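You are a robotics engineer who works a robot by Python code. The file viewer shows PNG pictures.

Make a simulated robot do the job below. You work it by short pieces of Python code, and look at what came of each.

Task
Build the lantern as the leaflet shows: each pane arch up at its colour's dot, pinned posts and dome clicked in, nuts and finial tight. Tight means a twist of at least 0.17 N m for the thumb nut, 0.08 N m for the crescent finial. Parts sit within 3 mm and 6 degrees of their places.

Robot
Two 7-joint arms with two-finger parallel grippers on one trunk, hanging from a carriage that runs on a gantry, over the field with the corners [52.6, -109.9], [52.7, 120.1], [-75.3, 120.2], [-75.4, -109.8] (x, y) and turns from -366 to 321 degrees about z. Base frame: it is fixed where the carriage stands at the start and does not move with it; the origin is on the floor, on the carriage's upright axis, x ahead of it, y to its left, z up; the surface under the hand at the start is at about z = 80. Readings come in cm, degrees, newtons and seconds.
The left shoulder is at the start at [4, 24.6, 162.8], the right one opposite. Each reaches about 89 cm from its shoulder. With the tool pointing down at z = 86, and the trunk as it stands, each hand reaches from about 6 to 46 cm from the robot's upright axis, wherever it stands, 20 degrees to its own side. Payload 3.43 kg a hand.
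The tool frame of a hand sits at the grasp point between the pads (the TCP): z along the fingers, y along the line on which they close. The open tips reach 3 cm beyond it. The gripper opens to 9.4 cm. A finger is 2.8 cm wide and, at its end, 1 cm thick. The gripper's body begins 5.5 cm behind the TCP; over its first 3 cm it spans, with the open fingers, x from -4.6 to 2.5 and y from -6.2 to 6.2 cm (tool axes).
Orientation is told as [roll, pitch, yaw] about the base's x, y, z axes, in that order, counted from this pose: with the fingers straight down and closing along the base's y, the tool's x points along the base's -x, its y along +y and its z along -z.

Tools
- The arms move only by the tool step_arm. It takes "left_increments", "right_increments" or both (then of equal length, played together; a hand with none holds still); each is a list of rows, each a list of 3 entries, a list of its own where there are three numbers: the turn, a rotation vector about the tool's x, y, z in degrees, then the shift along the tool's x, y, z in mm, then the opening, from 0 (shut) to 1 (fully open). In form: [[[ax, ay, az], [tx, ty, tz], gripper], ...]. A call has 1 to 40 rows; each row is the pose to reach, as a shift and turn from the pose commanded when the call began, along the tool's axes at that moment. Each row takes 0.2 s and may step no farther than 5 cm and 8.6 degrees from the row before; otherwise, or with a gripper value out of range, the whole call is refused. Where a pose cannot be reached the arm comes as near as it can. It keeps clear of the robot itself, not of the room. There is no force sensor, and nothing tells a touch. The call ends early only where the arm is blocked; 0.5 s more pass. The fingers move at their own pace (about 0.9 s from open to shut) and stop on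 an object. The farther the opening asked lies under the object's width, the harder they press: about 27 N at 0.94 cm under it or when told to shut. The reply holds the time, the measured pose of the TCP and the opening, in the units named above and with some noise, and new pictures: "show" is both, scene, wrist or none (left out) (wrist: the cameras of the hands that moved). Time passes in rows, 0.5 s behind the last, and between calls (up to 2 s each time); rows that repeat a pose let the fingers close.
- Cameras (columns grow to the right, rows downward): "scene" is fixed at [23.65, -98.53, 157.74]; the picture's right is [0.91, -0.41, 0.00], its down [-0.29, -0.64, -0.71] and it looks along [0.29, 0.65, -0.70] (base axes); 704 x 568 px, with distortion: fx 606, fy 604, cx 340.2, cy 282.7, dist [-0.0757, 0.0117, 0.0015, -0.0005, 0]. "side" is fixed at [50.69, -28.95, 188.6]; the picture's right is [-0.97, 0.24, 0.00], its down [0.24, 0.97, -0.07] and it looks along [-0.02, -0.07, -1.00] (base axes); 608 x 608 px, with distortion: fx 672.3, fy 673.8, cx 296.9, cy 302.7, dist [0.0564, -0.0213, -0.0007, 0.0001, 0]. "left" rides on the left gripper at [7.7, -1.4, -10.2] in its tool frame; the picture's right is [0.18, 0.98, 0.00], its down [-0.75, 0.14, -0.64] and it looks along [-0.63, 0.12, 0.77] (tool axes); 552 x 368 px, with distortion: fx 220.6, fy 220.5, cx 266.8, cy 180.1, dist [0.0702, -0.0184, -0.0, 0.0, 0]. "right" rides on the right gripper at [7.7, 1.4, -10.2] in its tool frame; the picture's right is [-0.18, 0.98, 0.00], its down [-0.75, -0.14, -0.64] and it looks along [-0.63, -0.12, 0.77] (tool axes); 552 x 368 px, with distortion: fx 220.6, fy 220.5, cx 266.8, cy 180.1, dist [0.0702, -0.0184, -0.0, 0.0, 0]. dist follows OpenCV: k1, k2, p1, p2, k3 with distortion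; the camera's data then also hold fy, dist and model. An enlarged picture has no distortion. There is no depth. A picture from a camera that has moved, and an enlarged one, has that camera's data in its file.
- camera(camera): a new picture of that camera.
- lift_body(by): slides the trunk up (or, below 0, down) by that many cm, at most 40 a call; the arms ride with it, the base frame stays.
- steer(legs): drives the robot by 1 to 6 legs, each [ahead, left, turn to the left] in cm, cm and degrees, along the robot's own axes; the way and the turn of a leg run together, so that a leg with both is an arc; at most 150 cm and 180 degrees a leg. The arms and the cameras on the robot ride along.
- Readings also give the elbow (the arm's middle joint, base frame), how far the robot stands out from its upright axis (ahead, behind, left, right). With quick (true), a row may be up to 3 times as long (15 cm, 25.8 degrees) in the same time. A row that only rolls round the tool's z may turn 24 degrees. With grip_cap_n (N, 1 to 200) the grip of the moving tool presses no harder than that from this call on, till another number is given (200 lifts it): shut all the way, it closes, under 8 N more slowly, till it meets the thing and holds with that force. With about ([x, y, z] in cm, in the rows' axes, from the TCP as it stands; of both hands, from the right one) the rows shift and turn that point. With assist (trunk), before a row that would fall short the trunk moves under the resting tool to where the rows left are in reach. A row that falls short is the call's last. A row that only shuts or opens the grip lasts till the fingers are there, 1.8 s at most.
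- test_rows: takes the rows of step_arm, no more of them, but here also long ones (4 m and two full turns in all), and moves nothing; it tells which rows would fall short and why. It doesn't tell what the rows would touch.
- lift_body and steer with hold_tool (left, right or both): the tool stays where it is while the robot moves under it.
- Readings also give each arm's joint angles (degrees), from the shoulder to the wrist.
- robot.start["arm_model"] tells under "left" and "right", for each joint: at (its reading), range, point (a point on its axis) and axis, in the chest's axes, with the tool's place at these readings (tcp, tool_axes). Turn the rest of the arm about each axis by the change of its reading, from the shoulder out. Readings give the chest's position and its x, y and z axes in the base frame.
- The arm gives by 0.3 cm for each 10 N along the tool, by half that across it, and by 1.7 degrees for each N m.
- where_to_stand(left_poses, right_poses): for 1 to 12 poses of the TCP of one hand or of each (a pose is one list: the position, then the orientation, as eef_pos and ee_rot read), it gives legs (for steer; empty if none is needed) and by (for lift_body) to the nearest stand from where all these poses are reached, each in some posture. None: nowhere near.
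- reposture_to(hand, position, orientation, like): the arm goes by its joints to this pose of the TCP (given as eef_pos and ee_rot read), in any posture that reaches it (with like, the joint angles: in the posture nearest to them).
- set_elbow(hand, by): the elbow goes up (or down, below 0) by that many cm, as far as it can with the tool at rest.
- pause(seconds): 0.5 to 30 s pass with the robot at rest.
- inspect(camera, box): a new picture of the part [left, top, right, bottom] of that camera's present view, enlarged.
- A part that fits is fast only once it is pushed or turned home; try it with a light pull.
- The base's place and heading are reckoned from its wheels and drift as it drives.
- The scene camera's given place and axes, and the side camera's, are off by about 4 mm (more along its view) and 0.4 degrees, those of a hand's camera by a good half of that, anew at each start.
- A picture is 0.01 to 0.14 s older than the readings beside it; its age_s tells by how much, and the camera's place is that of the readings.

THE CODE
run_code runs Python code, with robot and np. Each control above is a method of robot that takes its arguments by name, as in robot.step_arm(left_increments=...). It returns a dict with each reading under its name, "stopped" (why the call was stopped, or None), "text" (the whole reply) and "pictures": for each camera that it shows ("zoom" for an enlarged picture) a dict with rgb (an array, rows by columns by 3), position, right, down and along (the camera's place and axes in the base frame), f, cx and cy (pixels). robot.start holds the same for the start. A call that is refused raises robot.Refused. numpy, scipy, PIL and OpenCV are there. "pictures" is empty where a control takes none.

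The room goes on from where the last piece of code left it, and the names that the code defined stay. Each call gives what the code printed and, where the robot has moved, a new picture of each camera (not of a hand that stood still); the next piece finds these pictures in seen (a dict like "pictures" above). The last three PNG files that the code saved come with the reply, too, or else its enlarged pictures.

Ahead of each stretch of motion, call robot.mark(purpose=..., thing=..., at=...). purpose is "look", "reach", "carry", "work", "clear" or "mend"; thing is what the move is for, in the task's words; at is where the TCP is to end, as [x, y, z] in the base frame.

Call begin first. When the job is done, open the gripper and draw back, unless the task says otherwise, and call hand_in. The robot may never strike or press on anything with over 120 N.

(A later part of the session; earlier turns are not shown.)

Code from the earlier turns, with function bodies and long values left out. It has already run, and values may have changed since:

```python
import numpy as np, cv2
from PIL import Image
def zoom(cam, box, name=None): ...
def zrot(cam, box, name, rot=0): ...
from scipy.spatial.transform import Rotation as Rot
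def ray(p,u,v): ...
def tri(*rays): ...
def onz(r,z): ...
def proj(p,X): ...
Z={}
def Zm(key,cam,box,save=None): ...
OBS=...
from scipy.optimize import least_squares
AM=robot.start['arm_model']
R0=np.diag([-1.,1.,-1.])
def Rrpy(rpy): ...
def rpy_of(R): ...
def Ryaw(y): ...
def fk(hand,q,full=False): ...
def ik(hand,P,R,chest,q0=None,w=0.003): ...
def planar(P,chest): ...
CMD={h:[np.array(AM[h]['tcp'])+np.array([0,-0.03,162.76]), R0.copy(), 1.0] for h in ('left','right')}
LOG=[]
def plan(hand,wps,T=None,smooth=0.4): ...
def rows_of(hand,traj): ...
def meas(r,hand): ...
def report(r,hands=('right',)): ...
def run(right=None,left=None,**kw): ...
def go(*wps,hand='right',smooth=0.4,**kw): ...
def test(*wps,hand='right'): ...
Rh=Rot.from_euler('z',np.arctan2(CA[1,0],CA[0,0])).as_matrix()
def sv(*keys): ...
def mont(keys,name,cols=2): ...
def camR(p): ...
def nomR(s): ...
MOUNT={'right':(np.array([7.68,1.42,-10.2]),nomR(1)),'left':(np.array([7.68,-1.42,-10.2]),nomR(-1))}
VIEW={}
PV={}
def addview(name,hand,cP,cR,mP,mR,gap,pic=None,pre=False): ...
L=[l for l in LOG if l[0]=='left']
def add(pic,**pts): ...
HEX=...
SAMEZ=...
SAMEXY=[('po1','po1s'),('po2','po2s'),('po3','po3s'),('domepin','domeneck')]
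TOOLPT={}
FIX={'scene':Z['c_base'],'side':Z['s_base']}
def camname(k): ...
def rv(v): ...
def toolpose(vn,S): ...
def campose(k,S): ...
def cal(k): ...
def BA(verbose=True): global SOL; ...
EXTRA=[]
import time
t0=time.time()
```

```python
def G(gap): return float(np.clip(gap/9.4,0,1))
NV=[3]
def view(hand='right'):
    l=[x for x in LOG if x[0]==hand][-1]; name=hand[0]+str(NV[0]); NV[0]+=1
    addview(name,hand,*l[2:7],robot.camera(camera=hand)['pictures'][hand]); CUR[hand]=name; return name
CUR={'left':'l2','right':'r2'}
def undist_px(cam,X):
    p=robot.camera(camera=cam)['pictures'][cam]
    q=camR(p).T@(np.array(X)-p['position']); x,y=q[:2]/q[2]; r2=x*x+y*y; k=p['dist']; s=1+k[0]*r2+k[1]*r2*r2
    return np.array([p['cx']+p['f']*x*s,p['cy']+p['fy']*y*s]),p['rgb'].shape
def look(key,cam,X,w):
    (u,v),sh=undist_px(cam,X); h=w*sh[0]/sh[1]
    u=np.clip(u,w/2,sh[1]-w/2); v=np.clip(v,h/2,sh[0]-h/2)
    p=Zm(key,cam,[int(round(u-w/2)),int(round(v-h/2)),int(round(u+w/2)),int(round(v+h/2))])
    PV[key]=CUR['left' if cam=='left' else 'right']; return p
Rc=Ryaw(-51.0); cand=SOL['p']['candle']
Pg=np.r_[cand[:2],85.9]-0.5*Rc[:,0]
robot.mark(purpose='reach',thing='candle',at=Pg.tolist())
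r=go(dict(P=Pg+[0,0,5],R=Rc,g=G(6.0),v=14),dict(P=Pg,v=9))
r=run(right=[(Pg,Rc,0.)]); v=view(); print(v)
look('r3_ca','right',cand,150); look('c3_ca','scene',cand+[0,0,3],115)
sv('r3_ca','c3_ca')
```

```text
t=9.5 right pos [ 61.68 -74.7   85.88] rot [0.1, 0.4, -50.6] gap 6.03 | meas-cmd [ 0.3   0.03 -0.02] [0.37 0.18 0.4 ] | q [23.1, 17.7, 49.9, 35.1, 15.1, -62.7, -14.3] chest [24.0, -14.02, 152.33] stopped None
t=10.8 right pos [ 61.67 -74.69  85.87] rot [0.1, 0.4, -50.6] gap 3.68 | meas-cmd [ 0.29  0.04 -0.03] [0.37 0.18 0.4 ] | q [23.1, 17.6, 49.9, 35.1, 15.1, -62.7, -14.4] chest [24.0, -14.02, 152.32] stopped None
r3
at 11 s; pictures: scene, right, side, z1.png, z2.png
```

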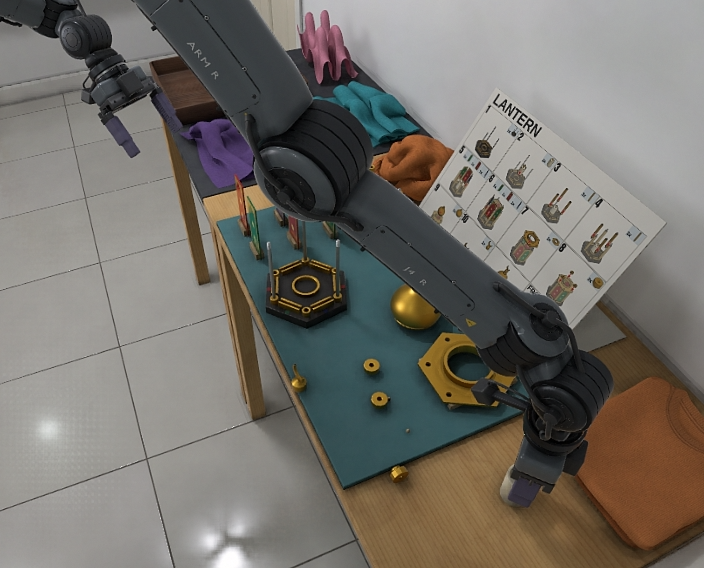

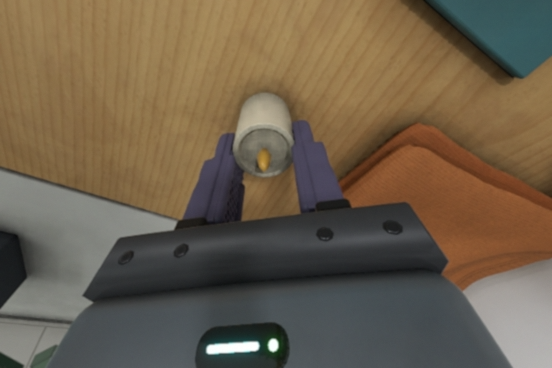

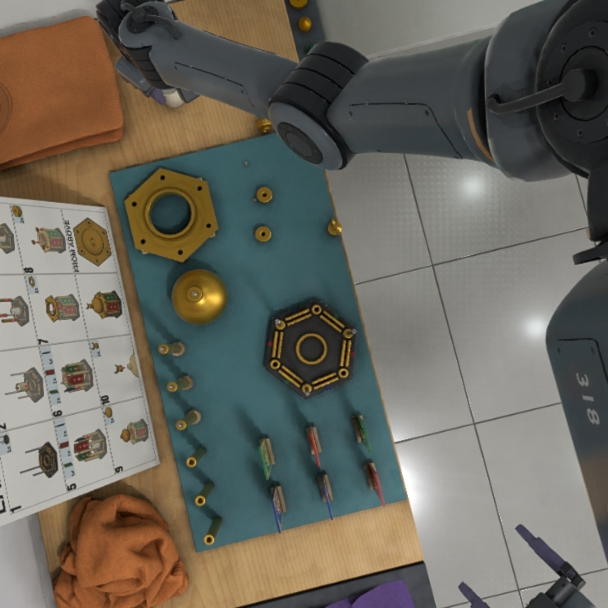

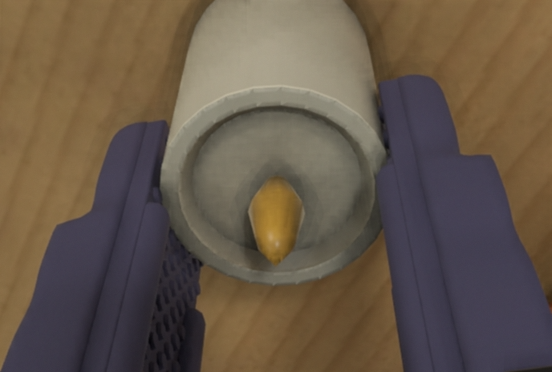

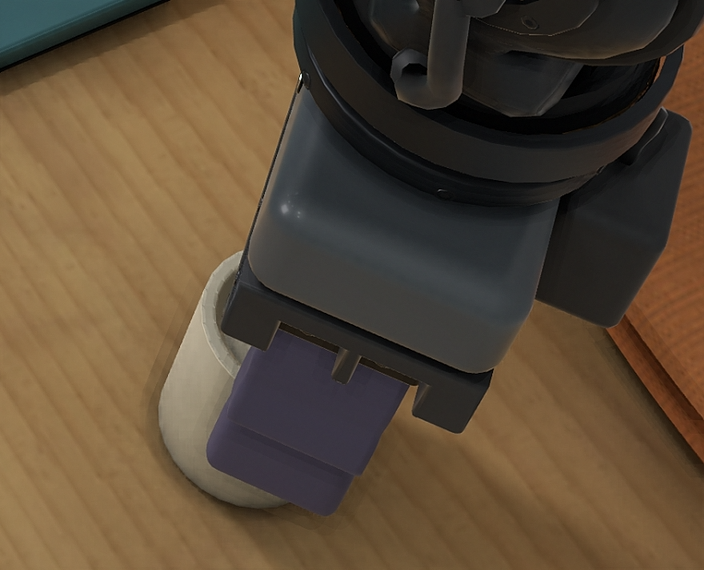

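```python
C0=np.array([SOL['hex'][0][0].real,SOL['hex'][0][0].imag])
Pp=np.r_[C0,88.3]-0.55*Rc[:,0]
robot.mark(purpose='carry',thing='candle',at=Pp.tolist())
r=go(dict(P=Pg+[0,0,4],v=12),dict(P=[55.5,-52,103.5]),dict(P=np.r_[Pp[:2],104]),dict(P=np.r_[Pp[:2],98],v=14),dict(P=np.r_[Pp[:2],91],v=10))
v=view(); print(v)
look(v+'_a','right',np.r_[C0,84],230); look('c4_a','scene',np.r_[C0,88],125); look('l4_a','left',np.r_[C0,90],110)
sv(v+'_a','c4_a','l4_a')
```

```text
t=15.5 right pos [ 49.19 -29.15  91.2 ] rot [-0.1, 0.2, -50.5] gap 3.68 | meas-cmd [-0.27 -0.12  0.2 ] [0.09 0.2  0.5 ] | q [-24.0, 3.0, -22.5, 102.6, 30.7, -77.7, 42.6] chest [24.0, -14.02, 152.3] stopped None
r4
at 15 s; pictures: scene, right, side, z1.png, z2.png, z3.png
```

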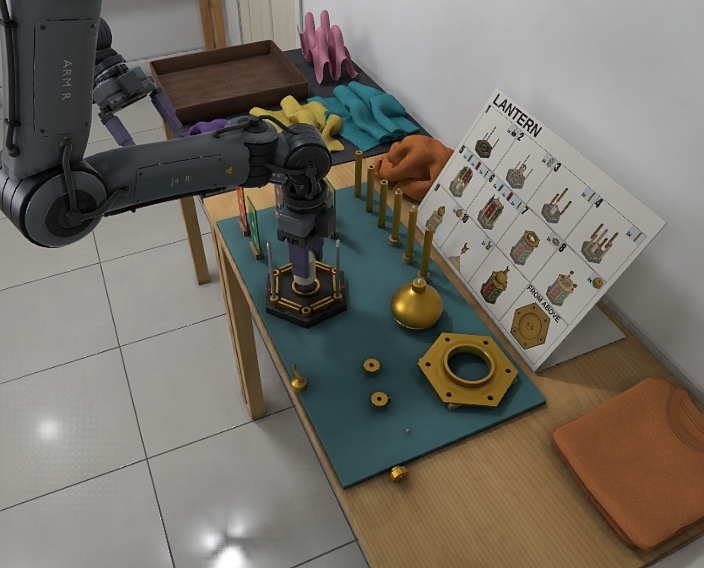

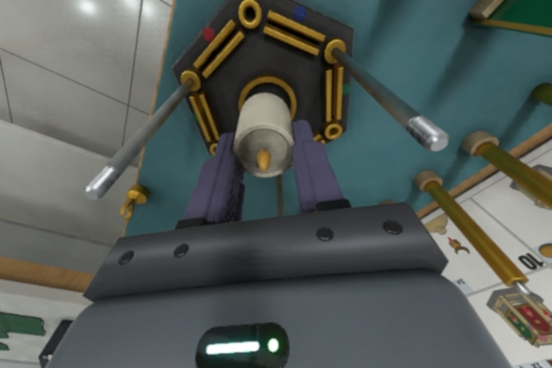

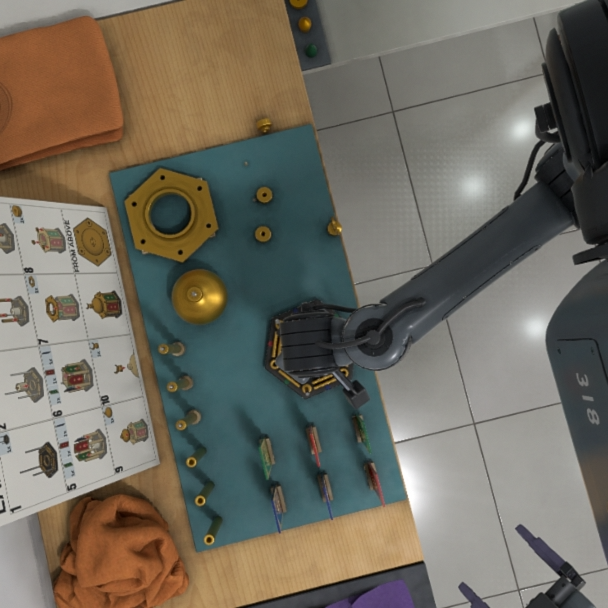

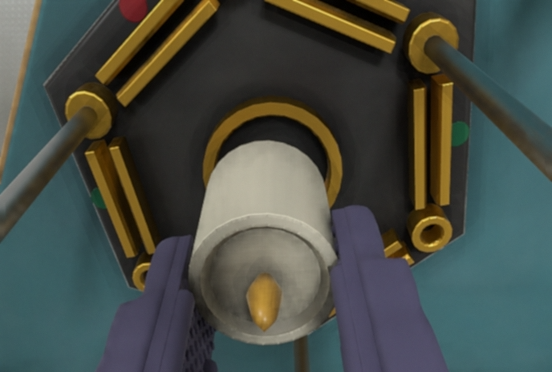

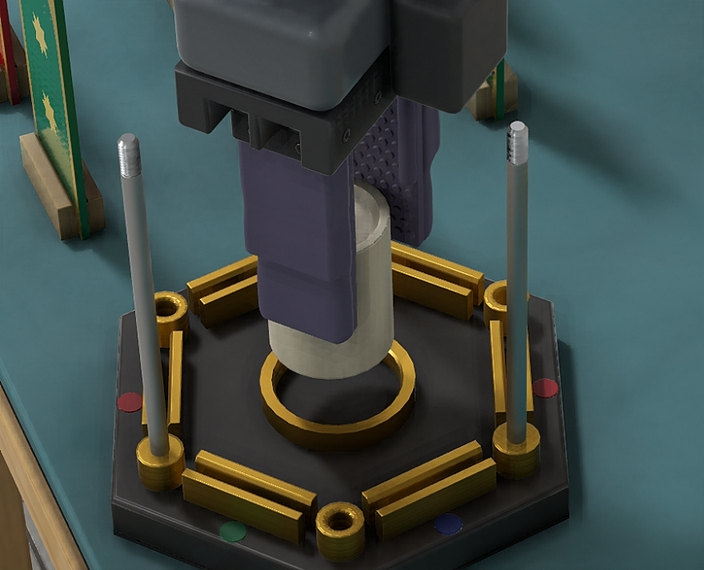

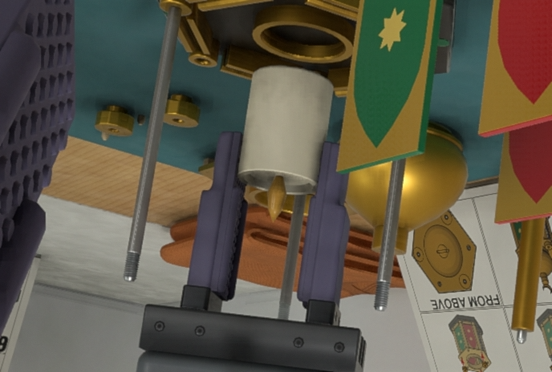

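```python
def refit(hand='right',since=7.3,apply=True,last=40,verbose=True):
    idx=[i for i,l in enumerate(LOG) if l[0]==hand and l[1]>=since and l[1] not in SKIP][-last:]
    c=CMD[hand][0].copy()
    def f(x):
        Rr=rv(x[3:]); out=[]
        for i in idx:
            l=LOG[i]; out+=list((Rr@(l[2]-c)+c+x[:3]-l[4])/0.07)+list(Rot.from_matrix(Rr@l[3]@l[5].T).as_rotvec(degrees=True)/0.15)
        return np.array(out)
    s=least_squares(f,np.zeros(6),loss='soft_l1'); x=s.x; Rr=rv(x[3:])
    if verbose: print('off',x); print((s.fun.reshape(-1,6)*[.07,.07,.07,.15,.15,.15]).round(2)[-8:])
    if apply:
        for i,l in enumerate(LOG):
            if l[0]==hand and l[1]>=since:
                l=list(l); old=l[2]; l[2]=Rr@(l[2]-c)+c+x[:3]; l[3]=Rr@l[3]; LOG[i]=tuple(l)
        for vn,V in VIEW.items():
            if V['hand']==hand and int(vn[1:])>=FIRSTV[hand]: V['cP']=Rr@(V['cP']-c)+c+x[:3]; V['cR']=Rr@V['cR']
        CMD[hand][0]=c+x[:3]; CMD[hand][1]=Rr@CMD[hand][1]
SKIP=set(); FIRSTV={'right':2,'left':2}
refit(apply=False)
for l in LOG:
    if l[0]=='right':
        p,R=fk('right',l[7]); Rh_=Rh if l[1]>5 else np.eye(3)
        print(l[1],(Rh_@p+l[8]-l[4]).round(2),Rot.from_matrix(Rh_@R@l[5].T).as_rotvec(degrees=True).round(2))
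for vn in ('r1','r2','r3','r4'): print(vn,VIEW[vn]['Ps'][1]-VIEW[vn]['Ps'][0], VIEW[vn]['Rs'][0].T@(VIEW[vn]['Ps'][1]-VIEW[vn]['Ps'][0]),Rot.from_matrix(VIEW[vn]['Rs'][1]@VIEW[vn]['Rs'][0].T).as_rotvec(degrees=True))
look('r4_b','right',SOL['p']['rodA'],92); look('r4_c','right',SOL['p']['rodC'],92); look('r4_d','right',SOL['p']['sockW'],130); look('r4_e','right',SOL['p']['po1s'],92)
mont(['r4_b','r4_c','r4_d','r4_e'],'z1.png')
```

```text
off [-0.18  -0.113  0.217  0.235  0.132  0.473]
[[ 0.13  0.06 -0.18  0.16  0.07  0.29]
 [-0.11 -0.02  0.02 -0.14 -0.04  0.07]
 [-0.1  -0.03  0.03 -0.14 -0.04  0.07]
 [ 0.09  0.01  0.02  0.14 -0.07 -0.03]]
3.6 [ 0.01 -0.   -0.08] [0.03 0.06 0.05]
5.6 [0.05 0.01 0.09] [-0.01 -0.05  0.07]
7.4 [-0.01 -0.02 -0.15] [0.   0.04 0.07]
9.5 [-0.18 -0.14  0.13] [-0.06  0.03 -0.15]
10.8 [-0.15 -0.02  0.07] [ 0.03  0.03 -0.01]
15.5 [ 0.14 -0.05 -0.03] [ 0.01 -0.02 -0.18]
r1 [-0.052 -0.069  0.098] [-0.02  -0.083 -0.098] [-0.044  0.01  -0.039]
r2 [-0.019  0.111  0.026] [ 0.097  0.056 -0.026] [ 0.096 -0.016 -0.063]
r3 [-0.172 -0.043  0.2  ] [ 0.078 -0.16  -0.2  ] [ 0.029  0.012 -0.136]
r4 [ 0.117 -0.063 -0.017] [-0.123  0.051  0.017] [ 0.02   0.008 -0.202]
z1.png tile 552 372
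at 15 s; pictures: z1.png
```

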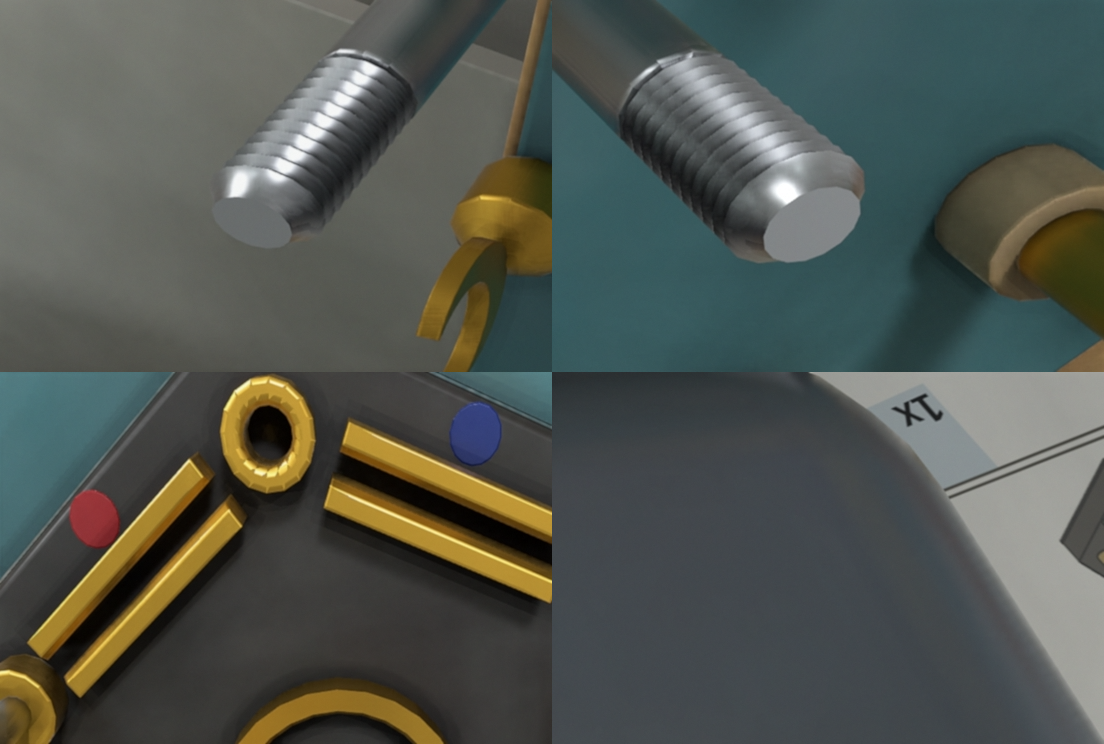

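```python
def campose_tool(hand):
    pic=robot.camera(camera=hand)['pictures'][hand]; Rc_=camR(pic)@MOUNT[hand][1].T
    return pic['position']-Rc_@MOUNT[hand][0],Rc_
CL=[]   # (time, cmdP, cmdR, camP, camR) of the right hand
for vn,t in (('r2',7.4),('r3',10.8),('r4',15.5)):
    V=VIEW[vn]; CL.append([t,V['cP'].copy(),V['cR'].copy(),V['Ps'][1],V['Rs'][1]])
def refit(apply=True,last=12,verbose=True):
    c=CMD['right'][0].copy(); LL=[l for l in CL if l[0] not in SKIP][-last:]
    def f(x):
        Rr=rv(x[3:]); return np.concatenate([np.r_[(Rr@(l[1]-c)+c+x[:3]-l[3])/0.05,Rot.from_matrix(Rr@l[2]@l[4].T).as_rotvec(degrees=True)/0.12] for l in LL])
    s=least_squares(f,np.zeros(6),loss='soft_l1'); x=s.x; Rr=rv(x[3:])
    if verbose: print('off',x); print(-(s.fun.reshape(-1,6)*[.05,.05,.05,.12,.12,.12]).round(2)[-6:])
    if apply:
        for l in CL: l[1]=Rr@(l[1]-c)+c+x[:3]; l[2]=Rr@l[2]
        CMD['right'][0]=c+x[:3]; CMD['right'][1]=Rr@CMD['right'][1]
refit()
# base each view on the pose given with its picture
def rebase(V): 
    if len(V['Ps'])>1 and not V.get('rb'): V['cP']=V['Ps'][1]; V['cR']=V['Rs'][1]; V['Ps']=V['Ps'][:1]*0; V['Rs']=[V['cR']]; V['rb']=True; V['sc']=0.05
for V in VIEW.values(): rebase(V)
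add('r4_b',rodA=(252,222)); add('r4_c',rodC=(259.5,224)); add('r4_d',sockW=(268,61.5),dotR1=(95,146),dotB2=(476,61)); add('r4_a',sockE=(429,232),dotG2=(460,133))
add('s_base',dotB2=(400,534),dotG2=(176,505)); SAMEZ[2]+=['dotB2','dotG2']
add('l4_a',rodA=(130,279),rodC=(380,308),nut1=(181,118),nut2=(113,130))
OBS['nut1'].pop(); OBS['nut2'].pop()
BA()
def circ(c,r,ax=np.array([0,0,1.]),n=48):
    a_=np.cross(ax,[1,0.3,0.1]); a_/=np.linalg.norm(a_); b_=np.cross(ax,a_); t=np.linspace(0,2*np.pi,n+1)
    return np.array(c)+r*(np.outer(np.cos(t),a_)+np.outer(np.sin(t),b_))
def draw(key,curves,dots=True):
    p=cal(key); im=Z[key]['rgb'].copy(); cols=[(255,0,255),(0,255,255),(0,255,0),(255,80,80),(255,255,255)]
    for i,cv_ in enumerate(curves):
        uv=proj(p,cv_)
        for q in uv: cv2.circle(im,tuple(int(round(x*16)) for x in q),14,cols[i%5],-1,cv2.LINE_AA,4)
    return im
C0=np.array([SOL['hex'][0][0].real,SOL['hex'][0][0].imag]); print(C0,{k:SOL['p'][k] for k in ('rodA','sockS','dotR1','candle')})
P3,R3=toolpose('r3',SOL); P4,R4=toolpose('r4',SOL); ct=R3.T@(SOL['p']['candle']-P3); print('candle in tool',ct); ct[1]=0
top=P4+R4@ct; print(top)
cv=[circ(top,1.87),circ(top-[0,0,4.7],1.87),circ(np.r_[C0,83.1],2.0),circ(np.r_[C0,83.1],2.42)]
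mont([draw(k,cv) for k in ('r4_a','l4_a','c4_a')],'z1.png')
```

```text
off [-0.146 -0.084  0.263  0.096  0.114  0.277]
[[-0.03  0.04  0.05  0.08 -0.07 -0.16]
 [ 0.05  0.02  0.01  0.31  0.07 -0.01]
 [-0.01 -0.1  -0.08  0.02  0.1   0.02]]
cost 1000.1 n 202
{'scene': array([ 0.24, -0.08, -0.33, -0.26,  0.21, -0.25]), 'side': array([ 0.15, -0.03,  0.05,  0.03, -0.26,  0.06]), 'right': array([ 0.04,  0.08,  0.08, -0.16, -0.16,  0.08]), 'left': array([-0.06, -0.24, -0.08, -0.22, -0.28, -0.04])} [ 0.15   0.071 -0.215]
{'l1': array([-0.  , -0.02,  0.03, -0.05, -0.01, -0.01]), 'l2': array([-0.01, -0.02, -0.02,  0.02, -0.  , -0.01]), 'r0': array([ 0.02, -0.01,  0.05, -0.02, -0.04, -0.01]), 'r1': array([ 0.01,  0.08,  0.01,  0.05, -0.01,  0.  ]), 'r2': array([-0.01, -0.07, -0.04, -0.04,  0.02, -0.  ]), 'r4': array([-0.02,  0.03, -0.05, -0.03, -0.02, -0.01])}
[(np.complex128(49.092864530697454-28.61495454640607j), np.float64(6.176265593680185), np.float64(-170.94649340859655)), (np.complex128(65.7282058805886-54.659080297165616j), np.float64(6.200842084763998), np.float64(90.06606773722604))]
big [('rodC', 'r4_c', array([18.4, -0.2])), ('dotR1', 'c_base', array([ 0.4, -4.3])), ('dotR1', 'l2_base', array([1.2, 3.7])), ('dotR2', 'c_base', array([ 0.5, -6.2])), ('dotG', 'c_base', array([-0.1, -6.3])), ('dotB', 'c_base', array([ 0.2, -5.8])), ('sockE', 'r4_a', array([4. , 1.7])), ('dotB2', 's_base', array([17.3,  0.6])), ('dotG2', 's_base', array([14. ,  1.4]))]
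[ 49.093 -28.615] {'rodA': array([ 42.996, -29.589,  95.888]), 'sockS': array([ 46.884, -34.384,  83.479]), 'dotR1': array([ 43.112, -26.31 ,  82.664]), 'candle': array([ 61.057, -74.336,  84.724])}
candle in tool [ 0.576 -0.092  1.35 ]
[ 48.914 -28.733  89.782]
z1.png tile 704 570
at 15 s; pictures: z1.png
```

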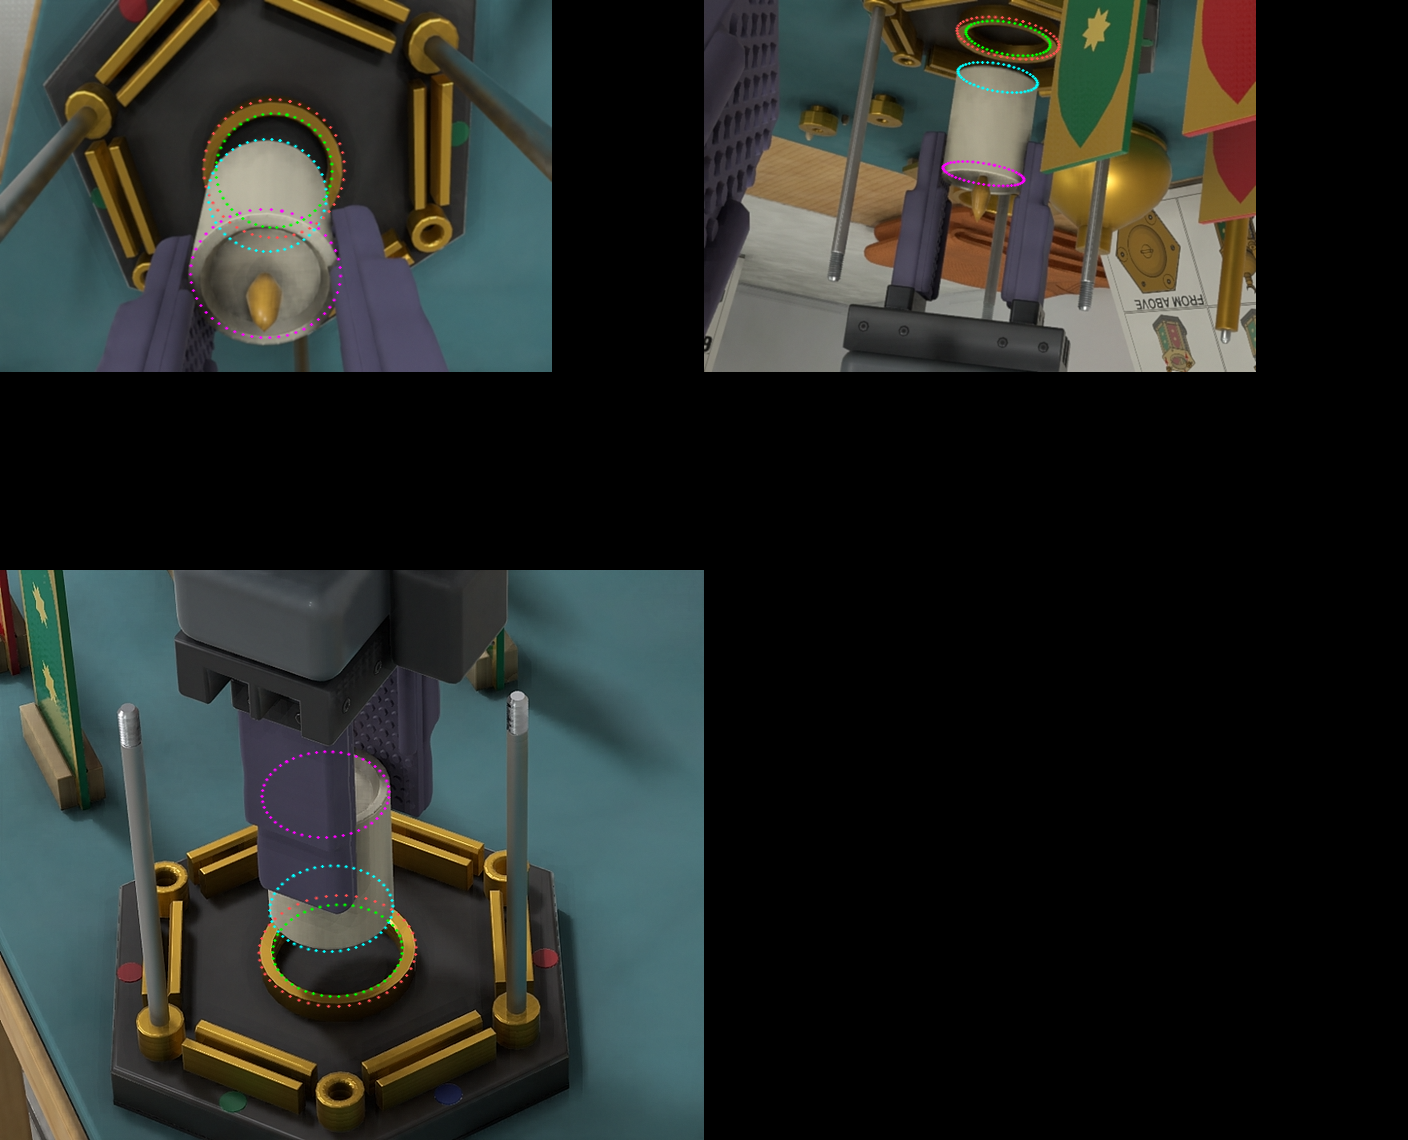

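```python
def rv(v): return cv2.Rodrigues(np.radians(np.asarray(v,float)))[0]
def lg(R): return np.degrees(np.array([R[2,1]-R[1,2],R[0,2]-R[2,0],R[1,0]-R[0,1]])/2)
FIXR={c:camR(FIX[c]) for c in FIX}
def _tool(V,d,pre):
    P=V['cP']+d[:3]; R=rv(d[3:])@V['cR']
    if V['pre']:
        Rz=rv([0,0,pre[2]]); P=Rz@(P-[24,-14,0])+[24+pre[0],-14+pre[1],0]; R=Rz@R
    return P,R
def toolpose(vn,S=None):
    S=S or SOL; return _tool(VIEW[vn],S['v'].get(vn,np.zeros(6)),S['pre'])
def _cam(c,dc,V,dv,pre):
    if c in FIX: return FIX[c]['position']+dc[:3], FIXR[c]@rv(dc[3:])
    P,R=_tool(V,dv,pre); return P+R@(MOUNT[c][0]+dc[:3]), R@MOUNT[c][1]@rv(dc[3:])
def campose(k,S):
    c=camname(k); vn=PV.get(k); return _cam(c,S['c'][c],VIEW.get(vn),S['v'].get(vn,np.zeros(6)),S['pre'])
def hexfit(pts,an):
    w=np.array([p[0]+1j*p[1] for p in pts]); e=np.exp(1j*np.radians(an)); c=w.mean(); a_=((w-c)/e).mean(); return c,a_,w-c-a_*e
def BA(verbose=True,iters=8):
    global SOL
    X={('c',c):SOL['c'][c].copy() for c in SOL['c']}; X[('pre',)]=SOL['pre'].copy(); B=[]
    names=[n for n in OBS if len(OBS[n])>=2]
    for n in names: X[('p',n)]=SOL['p'][n].copy() if n in SOL['p'] else (np.array(TOOLPT[n],float) if n in TOOLPT else tri(*[ray(cal(z),u,v) for z,u,v in OBS[n]])[0])
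    for c in SOL['c']:
        s=np.repeat((0.3,0.3) if c in FIX else (0.18,0.2),3); B.append(([('c',c)],lambda d,s=s:d/s,None))
    B.append(([('pre',)],lambda d:d/0.3,None))
    def needv(vn):
        if ('v',vn) not in X:
            X[('v',vn)]=SOL['v'].get(vn,np.zeros(6)).copy(); s=np.repeat((VIEW[vn].get('sc',0.05),0.06),3); B.append(([('v',vn)],lambda d,s=s:d/s,None))
    for n in names:
        for k,u,v in OBS[n]:
            c=camname(k); p=Z[k]
            def pr(cp,Xw,p=p,u=u,v=v):
                q=cp[1].T@(Xw-cp[0]); return np.array([p['cx']+p['f']*q[0]/q[2]-u,p['cy']+p['f']*q[1]/q[2]-v])/1.3
            if c in FIX and n not in TOOLPT: B.append(([('c',c),('p',n)],lambda dc,P,c=c,pr=pr:pr(_cam(c,dc,None,None,None),P),(n,k)))
            else:
                vn=PV[k]; needv(vn); V=VIEW[vn]
                if n in TOOLPT:
                    def f(dc,dv,pre,P,c=c,V=V,pr=pr):
                        T=_tool(V,dv,pre); return pr(_cam(c,dc,V,dv,pre),T[0]+T[1]@P)
                else: f=lambda dc,dv,pre,P,c=c,V=V,pr=pr:pr(_cam(c,dc,V,dv,pre),P)
                B.append(([('c',c),('v',vn),('pre',),('p',n)],f,(n,k)))
    for g in SAMEZ: B.append(([('p',n) for n in g],lambda *P:(np.array(P)[:,2]-np.array(P)[:,2].mean())/0.01,None))
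    for g in SAMEXY: B.append(([('p',n) for n in g],lambda a_,b_:(a_-b_)[:2]/0.02,None))
    HX=((HEX[0][0]+HEX[1][0],HEX[0][1]+HEX[1][1]),HEX[2])
    for g,an in HX:
        def f(*P,an=an):
            d=hexfit(P,an)[2]; return np.r_[d.real,d.imag]/0.01
        B.append(([('p',n) for n in g],f,None))
    B+=EXTRA
    off={};N=0
    for k in X: off[k]=N; N+=len(X[k])
    for it in range(iters):
        H=np.eye(N)*1e-6; g=np.zeros(N); cost=0; det=[]
        for keys,f,tag in B:
            args=[X[k].copy() for k in keys]; r0=f(*args); J=[]; ix=[]
            for a_,k in zip(args,keys):
                for j in range(len(a_)):
                    a_[j]+=1e-4; J.append((f(*args)-r0)/1e-4); a_[j]-=1e-4; ix.append(off[k]+j)
            J=np.array(J).T; w=1/np.sqrt(1+(r0@r0)/6) if tag and it>1 else 1
            H[np.ix_(ix,ix)]+=w*J.T@J; g[ix]+=w*J.T@r0; cost+=r0@r0
            if tag: det.append((*tag,(r0*1.3).round(1)))
        d=-np.linalg.solve(H,g)
        for k in X: X[k]=X[k]+d[off[k]:off[k]+len(X[k])]
    SOL={t:{k[1]:X[k] for k in X if k[0]==t} for t in 'cvp'}; SOL['pre']=X[('pre',)]
    SOL['hex']=[(lambda c,a_,d:(c,abs(a_),np.degrees(np.angle(a_))))(*hexfit([SOL['p'][n] for n in g],an)) for g,an in HX]
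    Cv=np.linalg.inv(H); SOL['sd']={k:np.sqrt(np.diag(Cv)[off[k]:off[k]+len(X[k])]) for k in X}
    if verbose:
        print('chi2',round(cost,1),'obs',2*len(det)); print({c:v.round(2) for c,v in SOL['c'].items()},SOL['pre']); print({v:d.round(2) for v,d in list(SOL['v'].items())[-8:]}); print(SOL['hex'])
        print('big',[d for d in det if np.abs(d[2]).max()>2.5])
t0=time.time(); BA(); print(time.time()-t0)
print({k:SOL['p'][k] for k in ('rodA','sockS','dotR1','candle','sl1')},SOL['sd'][('c','right')],SOL['sd'][('p','rodA')])
```

```text
chi2 84.6 obs 228
{'scene': array([ 0.25,  0.01, -0.32, -0.27,  0.24, -0.31]), 'side': array([ 0.06, -0.06, -0.01,  0.01, -0.32,  0.07]), 'right': array([ 0.07,  0.12, -0.  , -0.21, -0.14,  0.1 ]), 'left': array([-0.11, -0.24, -0.06, -0.29, -0.3 ,  0.02])} [ 0.178 -0.026 -0.171]
{'r0': array([ 0.  , -0.  ,  0.05, -0.01, -0.02, -0.01]), 'l2': array([-0.  , -0.01, -0.02,  0.02, -0.01, -0.01]), 'l1': array([-0.01, -0.  ,  0.02, -0.04, -0.01, -0.01]), 'r4': array([ 0.  ,  0.  , -0.02, -0.01, -0.01, -0.02]), 'r1': array([ 0.01,  0.08,  0.  ,  0.05, -0.01,  0.01]), 'r2': array([-0.01, -0.07, -0.04, -0.04,  0.02,  0.  ])}
[(np.complex128(49.113520409667046-28.63873030140212j), np.float64(6.172581978286187), np.float64(-170.96583042920966)), (np.complex128(65.73038450805515-54.65146557316406j), np.float64(6.191317317912717), np.float64(90.06675928333875))]
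big [('sockE', 'r4_a', array([2.7, 2. ]))]
0.7306632995605469
{'rodA': array([ 43.019, -29.611,  95.972]), 'sockS': array([ 46.905, -34.404,  83.589]), 'dotR1': array([ 43.136, -26.347,  82.538]), 'candle': array([ 61.075, -74.298,  84.849]), 'sl1': array([ 69.627, -17.237,  91.73 ])} [0.121 0.119 0.125 0.078 0.112 0.079] [0.118 0.119 0.127]
at 15 s; pictures: none, as the robot has not moved
```

```python
def centre(): return np.array([SOL['hex'][0][0].real,SOL['hex'][0][0].imag])
C0=centre()
P3,R3=toolpose('r3',SOL); P4,R4=toolpose('r4',SOL); ct=R3.T@(SOL['p']['candle']-P3); print('candle in tool',ct)
top=tri(ray(cal('r4_a'),263,278),ray(cal('l4_a'),277,181))[0]; print('top seen',top, P4+R4@ct)
cv=[circ(top,1.85),circ(top-[0,0,4.75],1.85),circ(np.r_[C0,83.25],2.0),circ(np.r_[C0,83.25],2.42)]
mont([draw(k,cv) for k in ('r4_a','l4_a')],'z1.png'); Image.fromarray(draw('c4_a',cv)).save('z2.png'); print(C0, C0-top[:2])
```

```text
candle in tool [ 0.595 -0.054  1.226]
top seen [ 48.769 -28.515  90.296] [ 48.885 -28.782  89.938]
z1.png tile 552 372
[ 49.114 -28.639] [ 0.345 -0.123]
at 15 s; pictures: z1.png, z2.png
```

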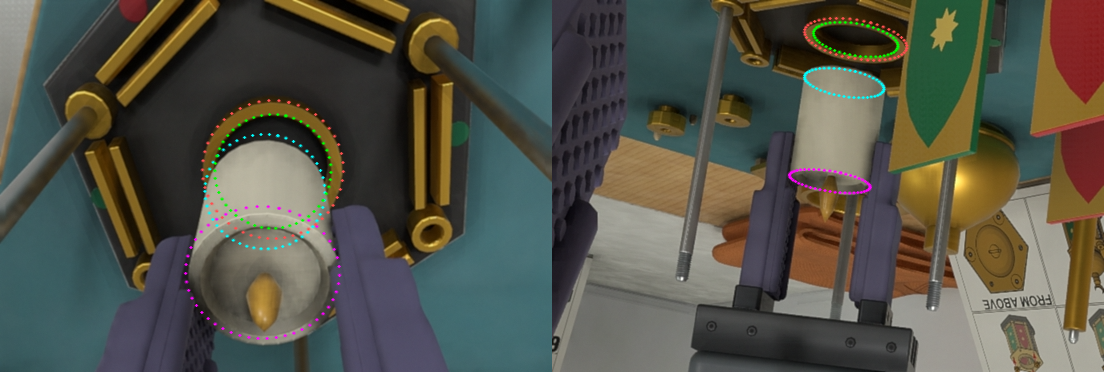

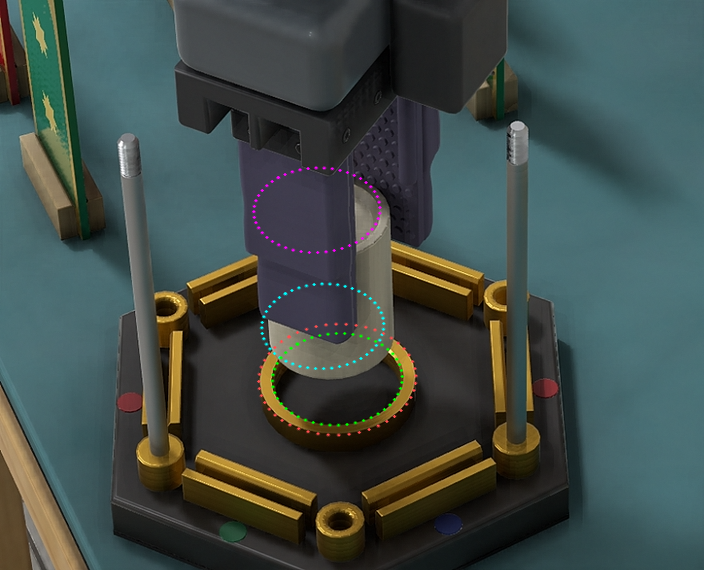

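```python
from scipy.ndimage import map_coordinates, gaussian_filter
def hull(uv):
    h=cv2.convexHull(uv.astype(np.float32),returnPoints=False)[:,0]; q=uv[h]
    if np.sum(q[:,0]*np.roll(q[:,1],-1)-q[:,1]*np.roll(q[:,0],-1))<0: q=q[::-1]
    return q
def sdist(q,pts):
    e=np.roll(q,-1,0)-q; L_=np.linalg.norm(e,axis=1); ok=L_>1e-6; n=np.c_[e[ok,1],-e[ok,0]]/L_[ok,None]
    return (pts@n.T-np.sum(q[ok]*n,1)).max(1)
def hsample(q,step=3.):
    e=np.roll(q,-1,0)-q; L_=np.linalg.norm(e,axis=1); s=np.r_[0,np.cumsum(L_)]; t=np.arange(0,s[-1],step); i=np.searchsorted(s,t,side='right')-1
    return q[i]+e[i]*((t-s[i])/L_[i])[:,None], np.c_[e[i,1],-e[i,0]]/L_[i,None]
def brass(c): return (c[...,0]>c[...,2]*1.5+3)&(c[...,1]>c[...,2]*1.3+2)
def notpurple(c): return ~(c[...,2]>c[...,1]*1.12)
def whitish(c): return notpurple(c)&(c.min(-1)>70)&(c.max(-1)<1.35*c.min(-1))
def fitbody(keys,shape,x0,sig,col=brass,search=(8,4,2.5),name='z1.png',extra=None,verbose=True,masks={},thr=4):
    x0=np.array(x0,float); sig=np.array(sig,float); x=x0.copy(); cams={k:cal(k) for k in keys}
    ims={k:gaussian_filter(Z[k]['rgb'].astype(float),(0.8,0.8,0)) for k in keys}
    for S_ in search:
        E={}
        for k in keys:
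            im=ims[k]; H,W=im.shape[:2]; hs=[hull(proj(cams[k],pt)) for pt in shape(x)]
            for j,q in enumerate(hs):
                p,n=hsample(q); ok=(p[:,0]>S_+4)&(p[:,0]<W-S_-5)&(p[:,1]>S_+4)&(p[:,1]<H-S_-5)
                for j2,q2 in enumerate(hs):
                    if j2!=j: ok&=sdist(q2,p)>3
                if k in masks: ok&=masks[k](p[:,0],p[:,1])
                p,n=p[ok],n[ok]
                if not len(p): continue
                t=np.arange(-S_-3,S_+3.01,0.25); pp=p[:,None]+n[:,None]*t[None,:,None]
                c=np.stack([map_coordinates(im[...,i],[pp[...,1],pp[...,0]],order=1) for i in range(3)],-1)
                gr=np.linalg.norm(np.gradient(np.sqrt(c)*16,0.25,axis=1),axis=-1)
                ins=np.roll(col(c),10,1); out=np.roll(c,-10,1)
                sc=gr*ins*np.where(col(out),0.45,1)*np.exp(-0.5*(t/S_)**2); sc[:,:12]=0; sc[:,-12:]=0
                b_=sc.argmax(1); ii=np.arange(len(p)); ok=(sc[ii,b_]>thr)&(gr[ii,b_]>=gr[ii,np.maximum(b_-2,0)])&(gr[ii,b_]>=gr[ii,np.minimum(b_+2,len(t)-1)])
                E[k,j]=pp[ii,b_][ok]
        def f(x):
            sh=shape(x); return np.concatenate([sdist(hull(proj(cams[k],sh[j])),e)/1.0 for (k,j),e in E.items() if len(e)]+[(x-x0)/sig])
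        s=least_squares(f,x,loss='cauchy',f_scale=max(1.0,S_/4),x_scale=sig,diff_step=None); x=s.x
    outs=[]
    for k in keys:
        im=Z[k]['rgb'].copy()
        for j,pt in enumerate(shape(x)):
            q=hull(proj(cams[k],pt))
            for p in hsample(q,7)[0]: cv2.circle(im,tuple(int(round(a_*16)) for a_ in p),12,(255,0,255),-1,cv2.LINE_AA,4)
            e=E.get((k,j),[])
            if len(e):
                for p in e[np.abs(sdist(q,e))<1.5]: cv2.circle(im,tuple(int(round(a_*16)) for a_ in p),10,(0,255,0),-1,cv2.LINE_AA,4)
        for cv_ in (extra or []):
            for p in proj(cams[k],cv_): cv2.circle(im,tuple(int(round(a_*16)) for a_ in p),12,(0,255,255),-1,cv2.LINE_AA,4)
        outs.append(im)
    if name: 
        Hh=max(o.shape[0] for o in outs)
        small=[o for o in outs if o.shape[0]<400]; big=[o for o in outs if o.shape[0]>=400]
        cols=([np.vstack(small)] if small else [])+big; Hh=max(o.shape[0] for o in cols)
        Image.fromarray(np.hstack([np.pad(o,((0,Hh-o.shape[0]),(0,0),(0,0))) for o in cols])).save(name)
    if verbose: print('fit',x,'delta',x-x0,'inl',{k:int(sum((np.abs(sdist(hull(proj(cams[k],shape(x)[j])),e))<1.5).sum() for (k2,j),e in E.items() if k2==k and len(e))) for k in keys})
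    return x
def axis_of(x): 
    a_=np.array([np.radians(x[3]),np.radians(x[4]),1.]); return a_/np.linalg.norm(a_)
def cyl(x,r,h0,h1):
    a_=axis_of(x); return np.vstack([circ(x[:3]+a_*h0,r,a_),circ(x[:3]+a_*h1,r,a_)])
x=fitbody(['r4_a','l4_a','c4_a'],lambda x:[cyl(x,x[5],0,x[6])],[48.89,-28.78,85.15,0,0,1.85,4.75],[.2,.2,.3,1,1,.05,.3],col=whitish,extra=[circ(np.r_[C0,83.25],2.0)])
print(C0-x[:2])
```

```text
fit [ 48.944 -28.747  85.304   0.006  -0.817   1.902   4.55 ] delta [ 0.054  0.033  0.154  0.006 -0.817  0.052 -0.2  ] inl {'r4_a': 102, 'l4_a': 86, 'c4_a': 109}
[0.169 0.108]
at 15 s; pictures: z1.png
```

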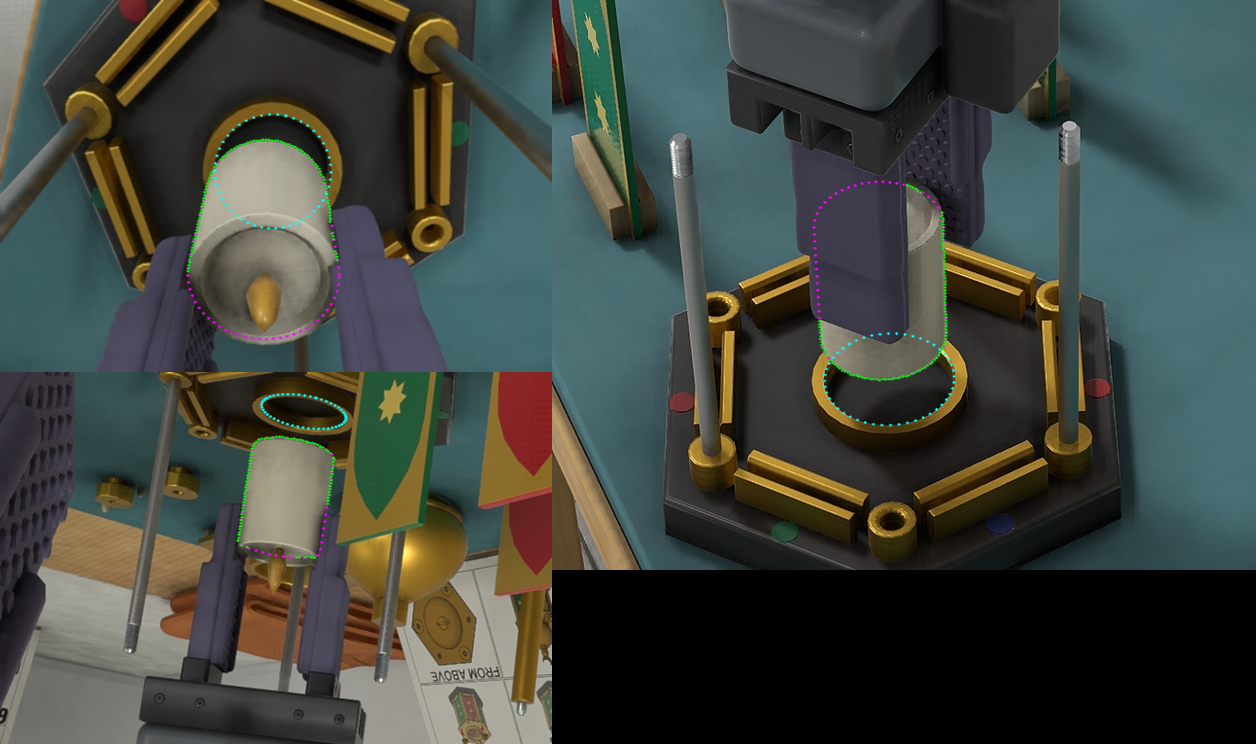

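```python
def view(hand='right'):
    l=[x for x in LOG if x[0]==hand][-1]; name=hand[0]+str(NV[0]); NV[0]+=1
    addview(name,hand,*l[2:7],robot.camera(camera=hand)['pictures'][hand]); V=VIEW[name]
    if hand=='right':
        CL.append([l[1],CMD[hand][0].copy(),CMD[hand][1].copy(),V['Ps'][1],V['Rs'][1]])
        print(name,'cam-cmd',(V['Ps'][1]-CMD[hand][0]).round(2),lg(V['Rs'][1]@CMD[hand][1].T).round(2))
    rebase(V); CUR[hand]=name; return name
P=CMD['right'][0]+[0.17,0.11,0]
r=go(dict(P=P+[0,0,-1.0],v=4),dict(P=P+[0,0,-2.75],v=2.5)); v=view()
look(v+'_a','right',np.r_[C0,84],200); look('c5_a','scene',np.r_[C0,86],115); look('l5_a','left',np.r_[C0,88],100)
x=fitbody([v+'_a','l5_a','c5_a'],lambda x:[cyl(x,x[5],0.8,x[6])],[*C0,82.55,0,0,1.9,4.55],[.2,.2,.3,1,1,.03,.03],col=whitish)
```

```text
t=17.2 right pos [ 49.57 -29.03  88.5 ] rot [-0.1, 0.1, -50.7] gap 3.68 | meas-cmd [ 0.09 -0.03 -0.01] [-0.08  0.03  0.02] | q [-23.3, -0.5, -19.1, 97.0, 27.5, -73.3, 41.9] chest [23.99, -14.02, 152.31] stopped None
r5 cam-cmd [ 0.01 -0.15 -0.02] [ 0.09  0.09 -0.08]
fit [ 49.122 -28.644  82.466   0.341  -1.703   1.897   4.57 ] delta [ 0.009 -0.006 -0.084  0.341 -1.703 -0.003  0.02 ] inl {'r5_a': 114, 'l5_a': 28, 'c5_a': 40}
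at 17 s; pictures: scene, right, side, z1.png
```

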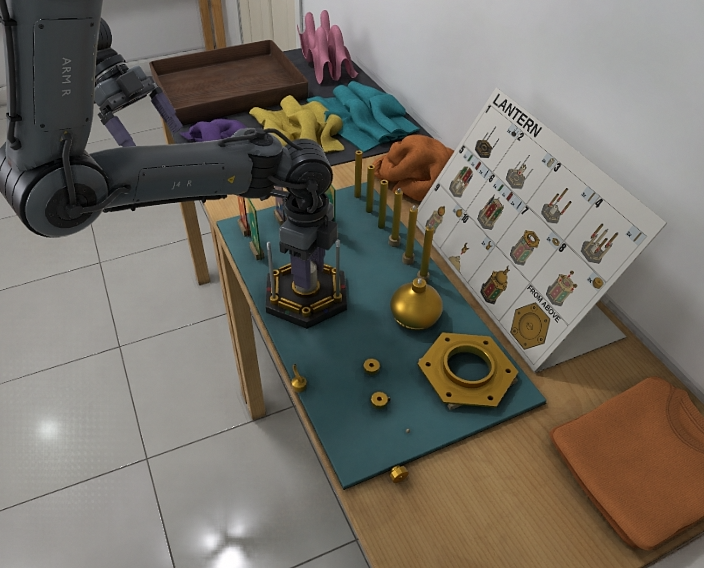

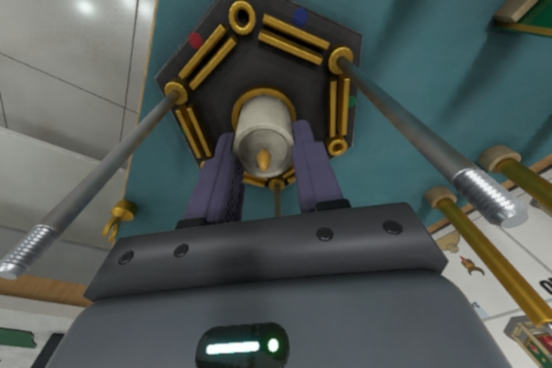

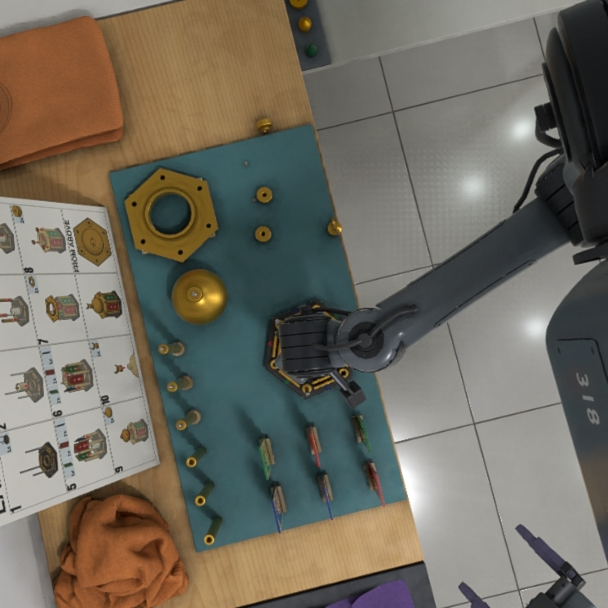

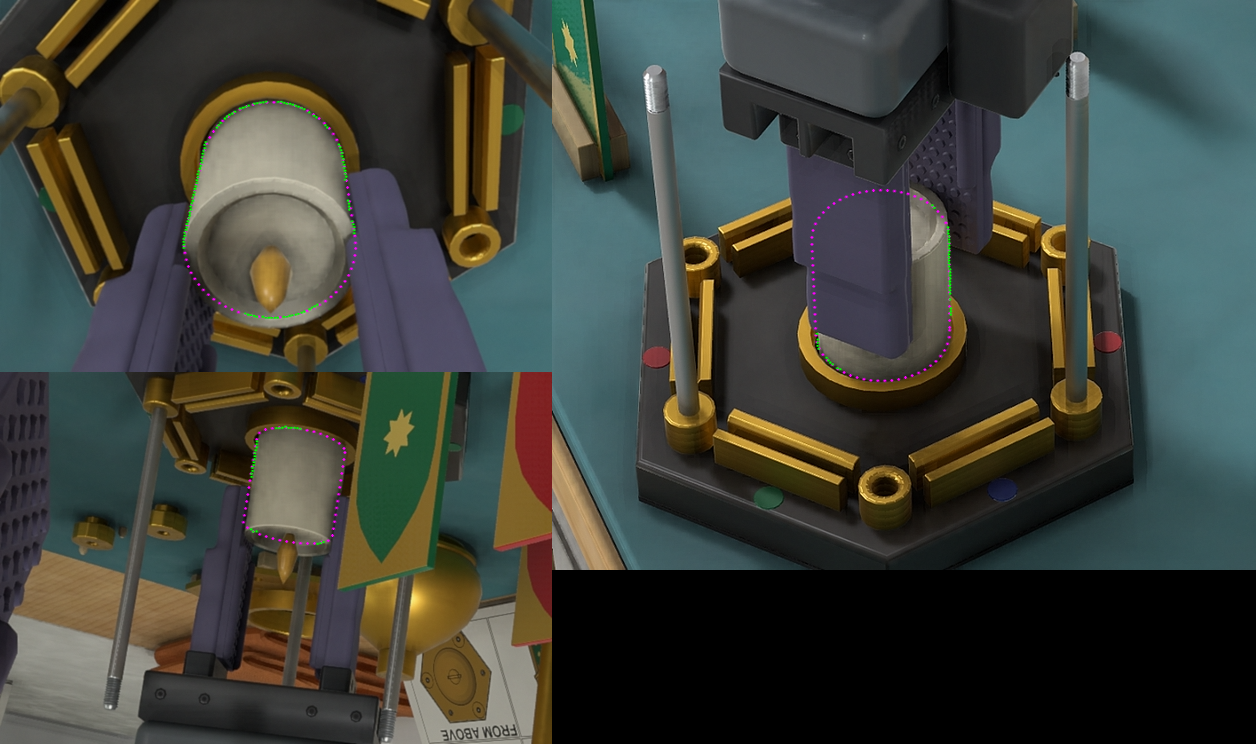

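```python
Zm('r5_s1','right',[108,222,200,284]); Zm('r5_s2','right',[312,200,404,262]); PV['r5_s1']=PV['r5_s2']='r5'
P,R,_=CMD['right']
robot.mark(purpose='clear',thing='candle',at=(P+[0,0,13]).tolist())
t1=[(P,R,G(5.2))]*2
CMD_save=list(CMD['right'])
run(right=t1)
s=SOL['p']['sl1']; Pg=np.array([s[0],s[1],s[2]-1.4])
robot.mark(purpose='reach',thing='sleeve 1',at=Pg.tolist())
r=go(dict(P=P+[0,0,4],v=10),dict(P=P+[0,0,13.5],v=18),dict(P=[s[0],s[1],100.5],R=Ryaw(0),g=G(3.4)),dict(P=[s[0],s[1],95.5],v=12),dict(P=Pg,v=9)); v=view()
look(v+'_a','right',s-[0,0,4],150); look('c6_a','scene',s-[0,0,3],115); look('l6_a','left',s-[0,0,3],92)
mont(['r5_s1','r5_s2',v+'_a','l6_a'],'z1.png'); Image.fromarray(Z['c6_a']['rgb']).save('z2.png')
```

```text
t=18.2 right pos [ 49.59 -28.96  88.28] rot [0.0, 0.2, -50.7] gap 5.16 | meas-cmd [ 0.11  0.04 -0.23] [0.06 0.01 0.02] | q [-23.3, -0.6, -18.9, 96.8, 27.3, -73.1, 41.8] chest [24.0, -14.02, 152.3] stopped None
t=22.2 right pos [ 69.64 -17.2   90.27] rot [0.0, -0.1, -0.1] gap 3.39 | meas-cmd [ 0.01  0.04 -0.06] [-0.  -0.1 -0.1] | q [13.7, -9.3, -25.0, 60.2, 10.3, -76.2, 16.7] chest [24.0, -14.02, 152.3] stopped None
r6 cam-cmd [ 0.18 -0.08 -0.12] [-0.   -0.   -0.07]
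z1.png tile 552 372
at 22 s; pictures: scene, right, side, z1.png, z2.png
```

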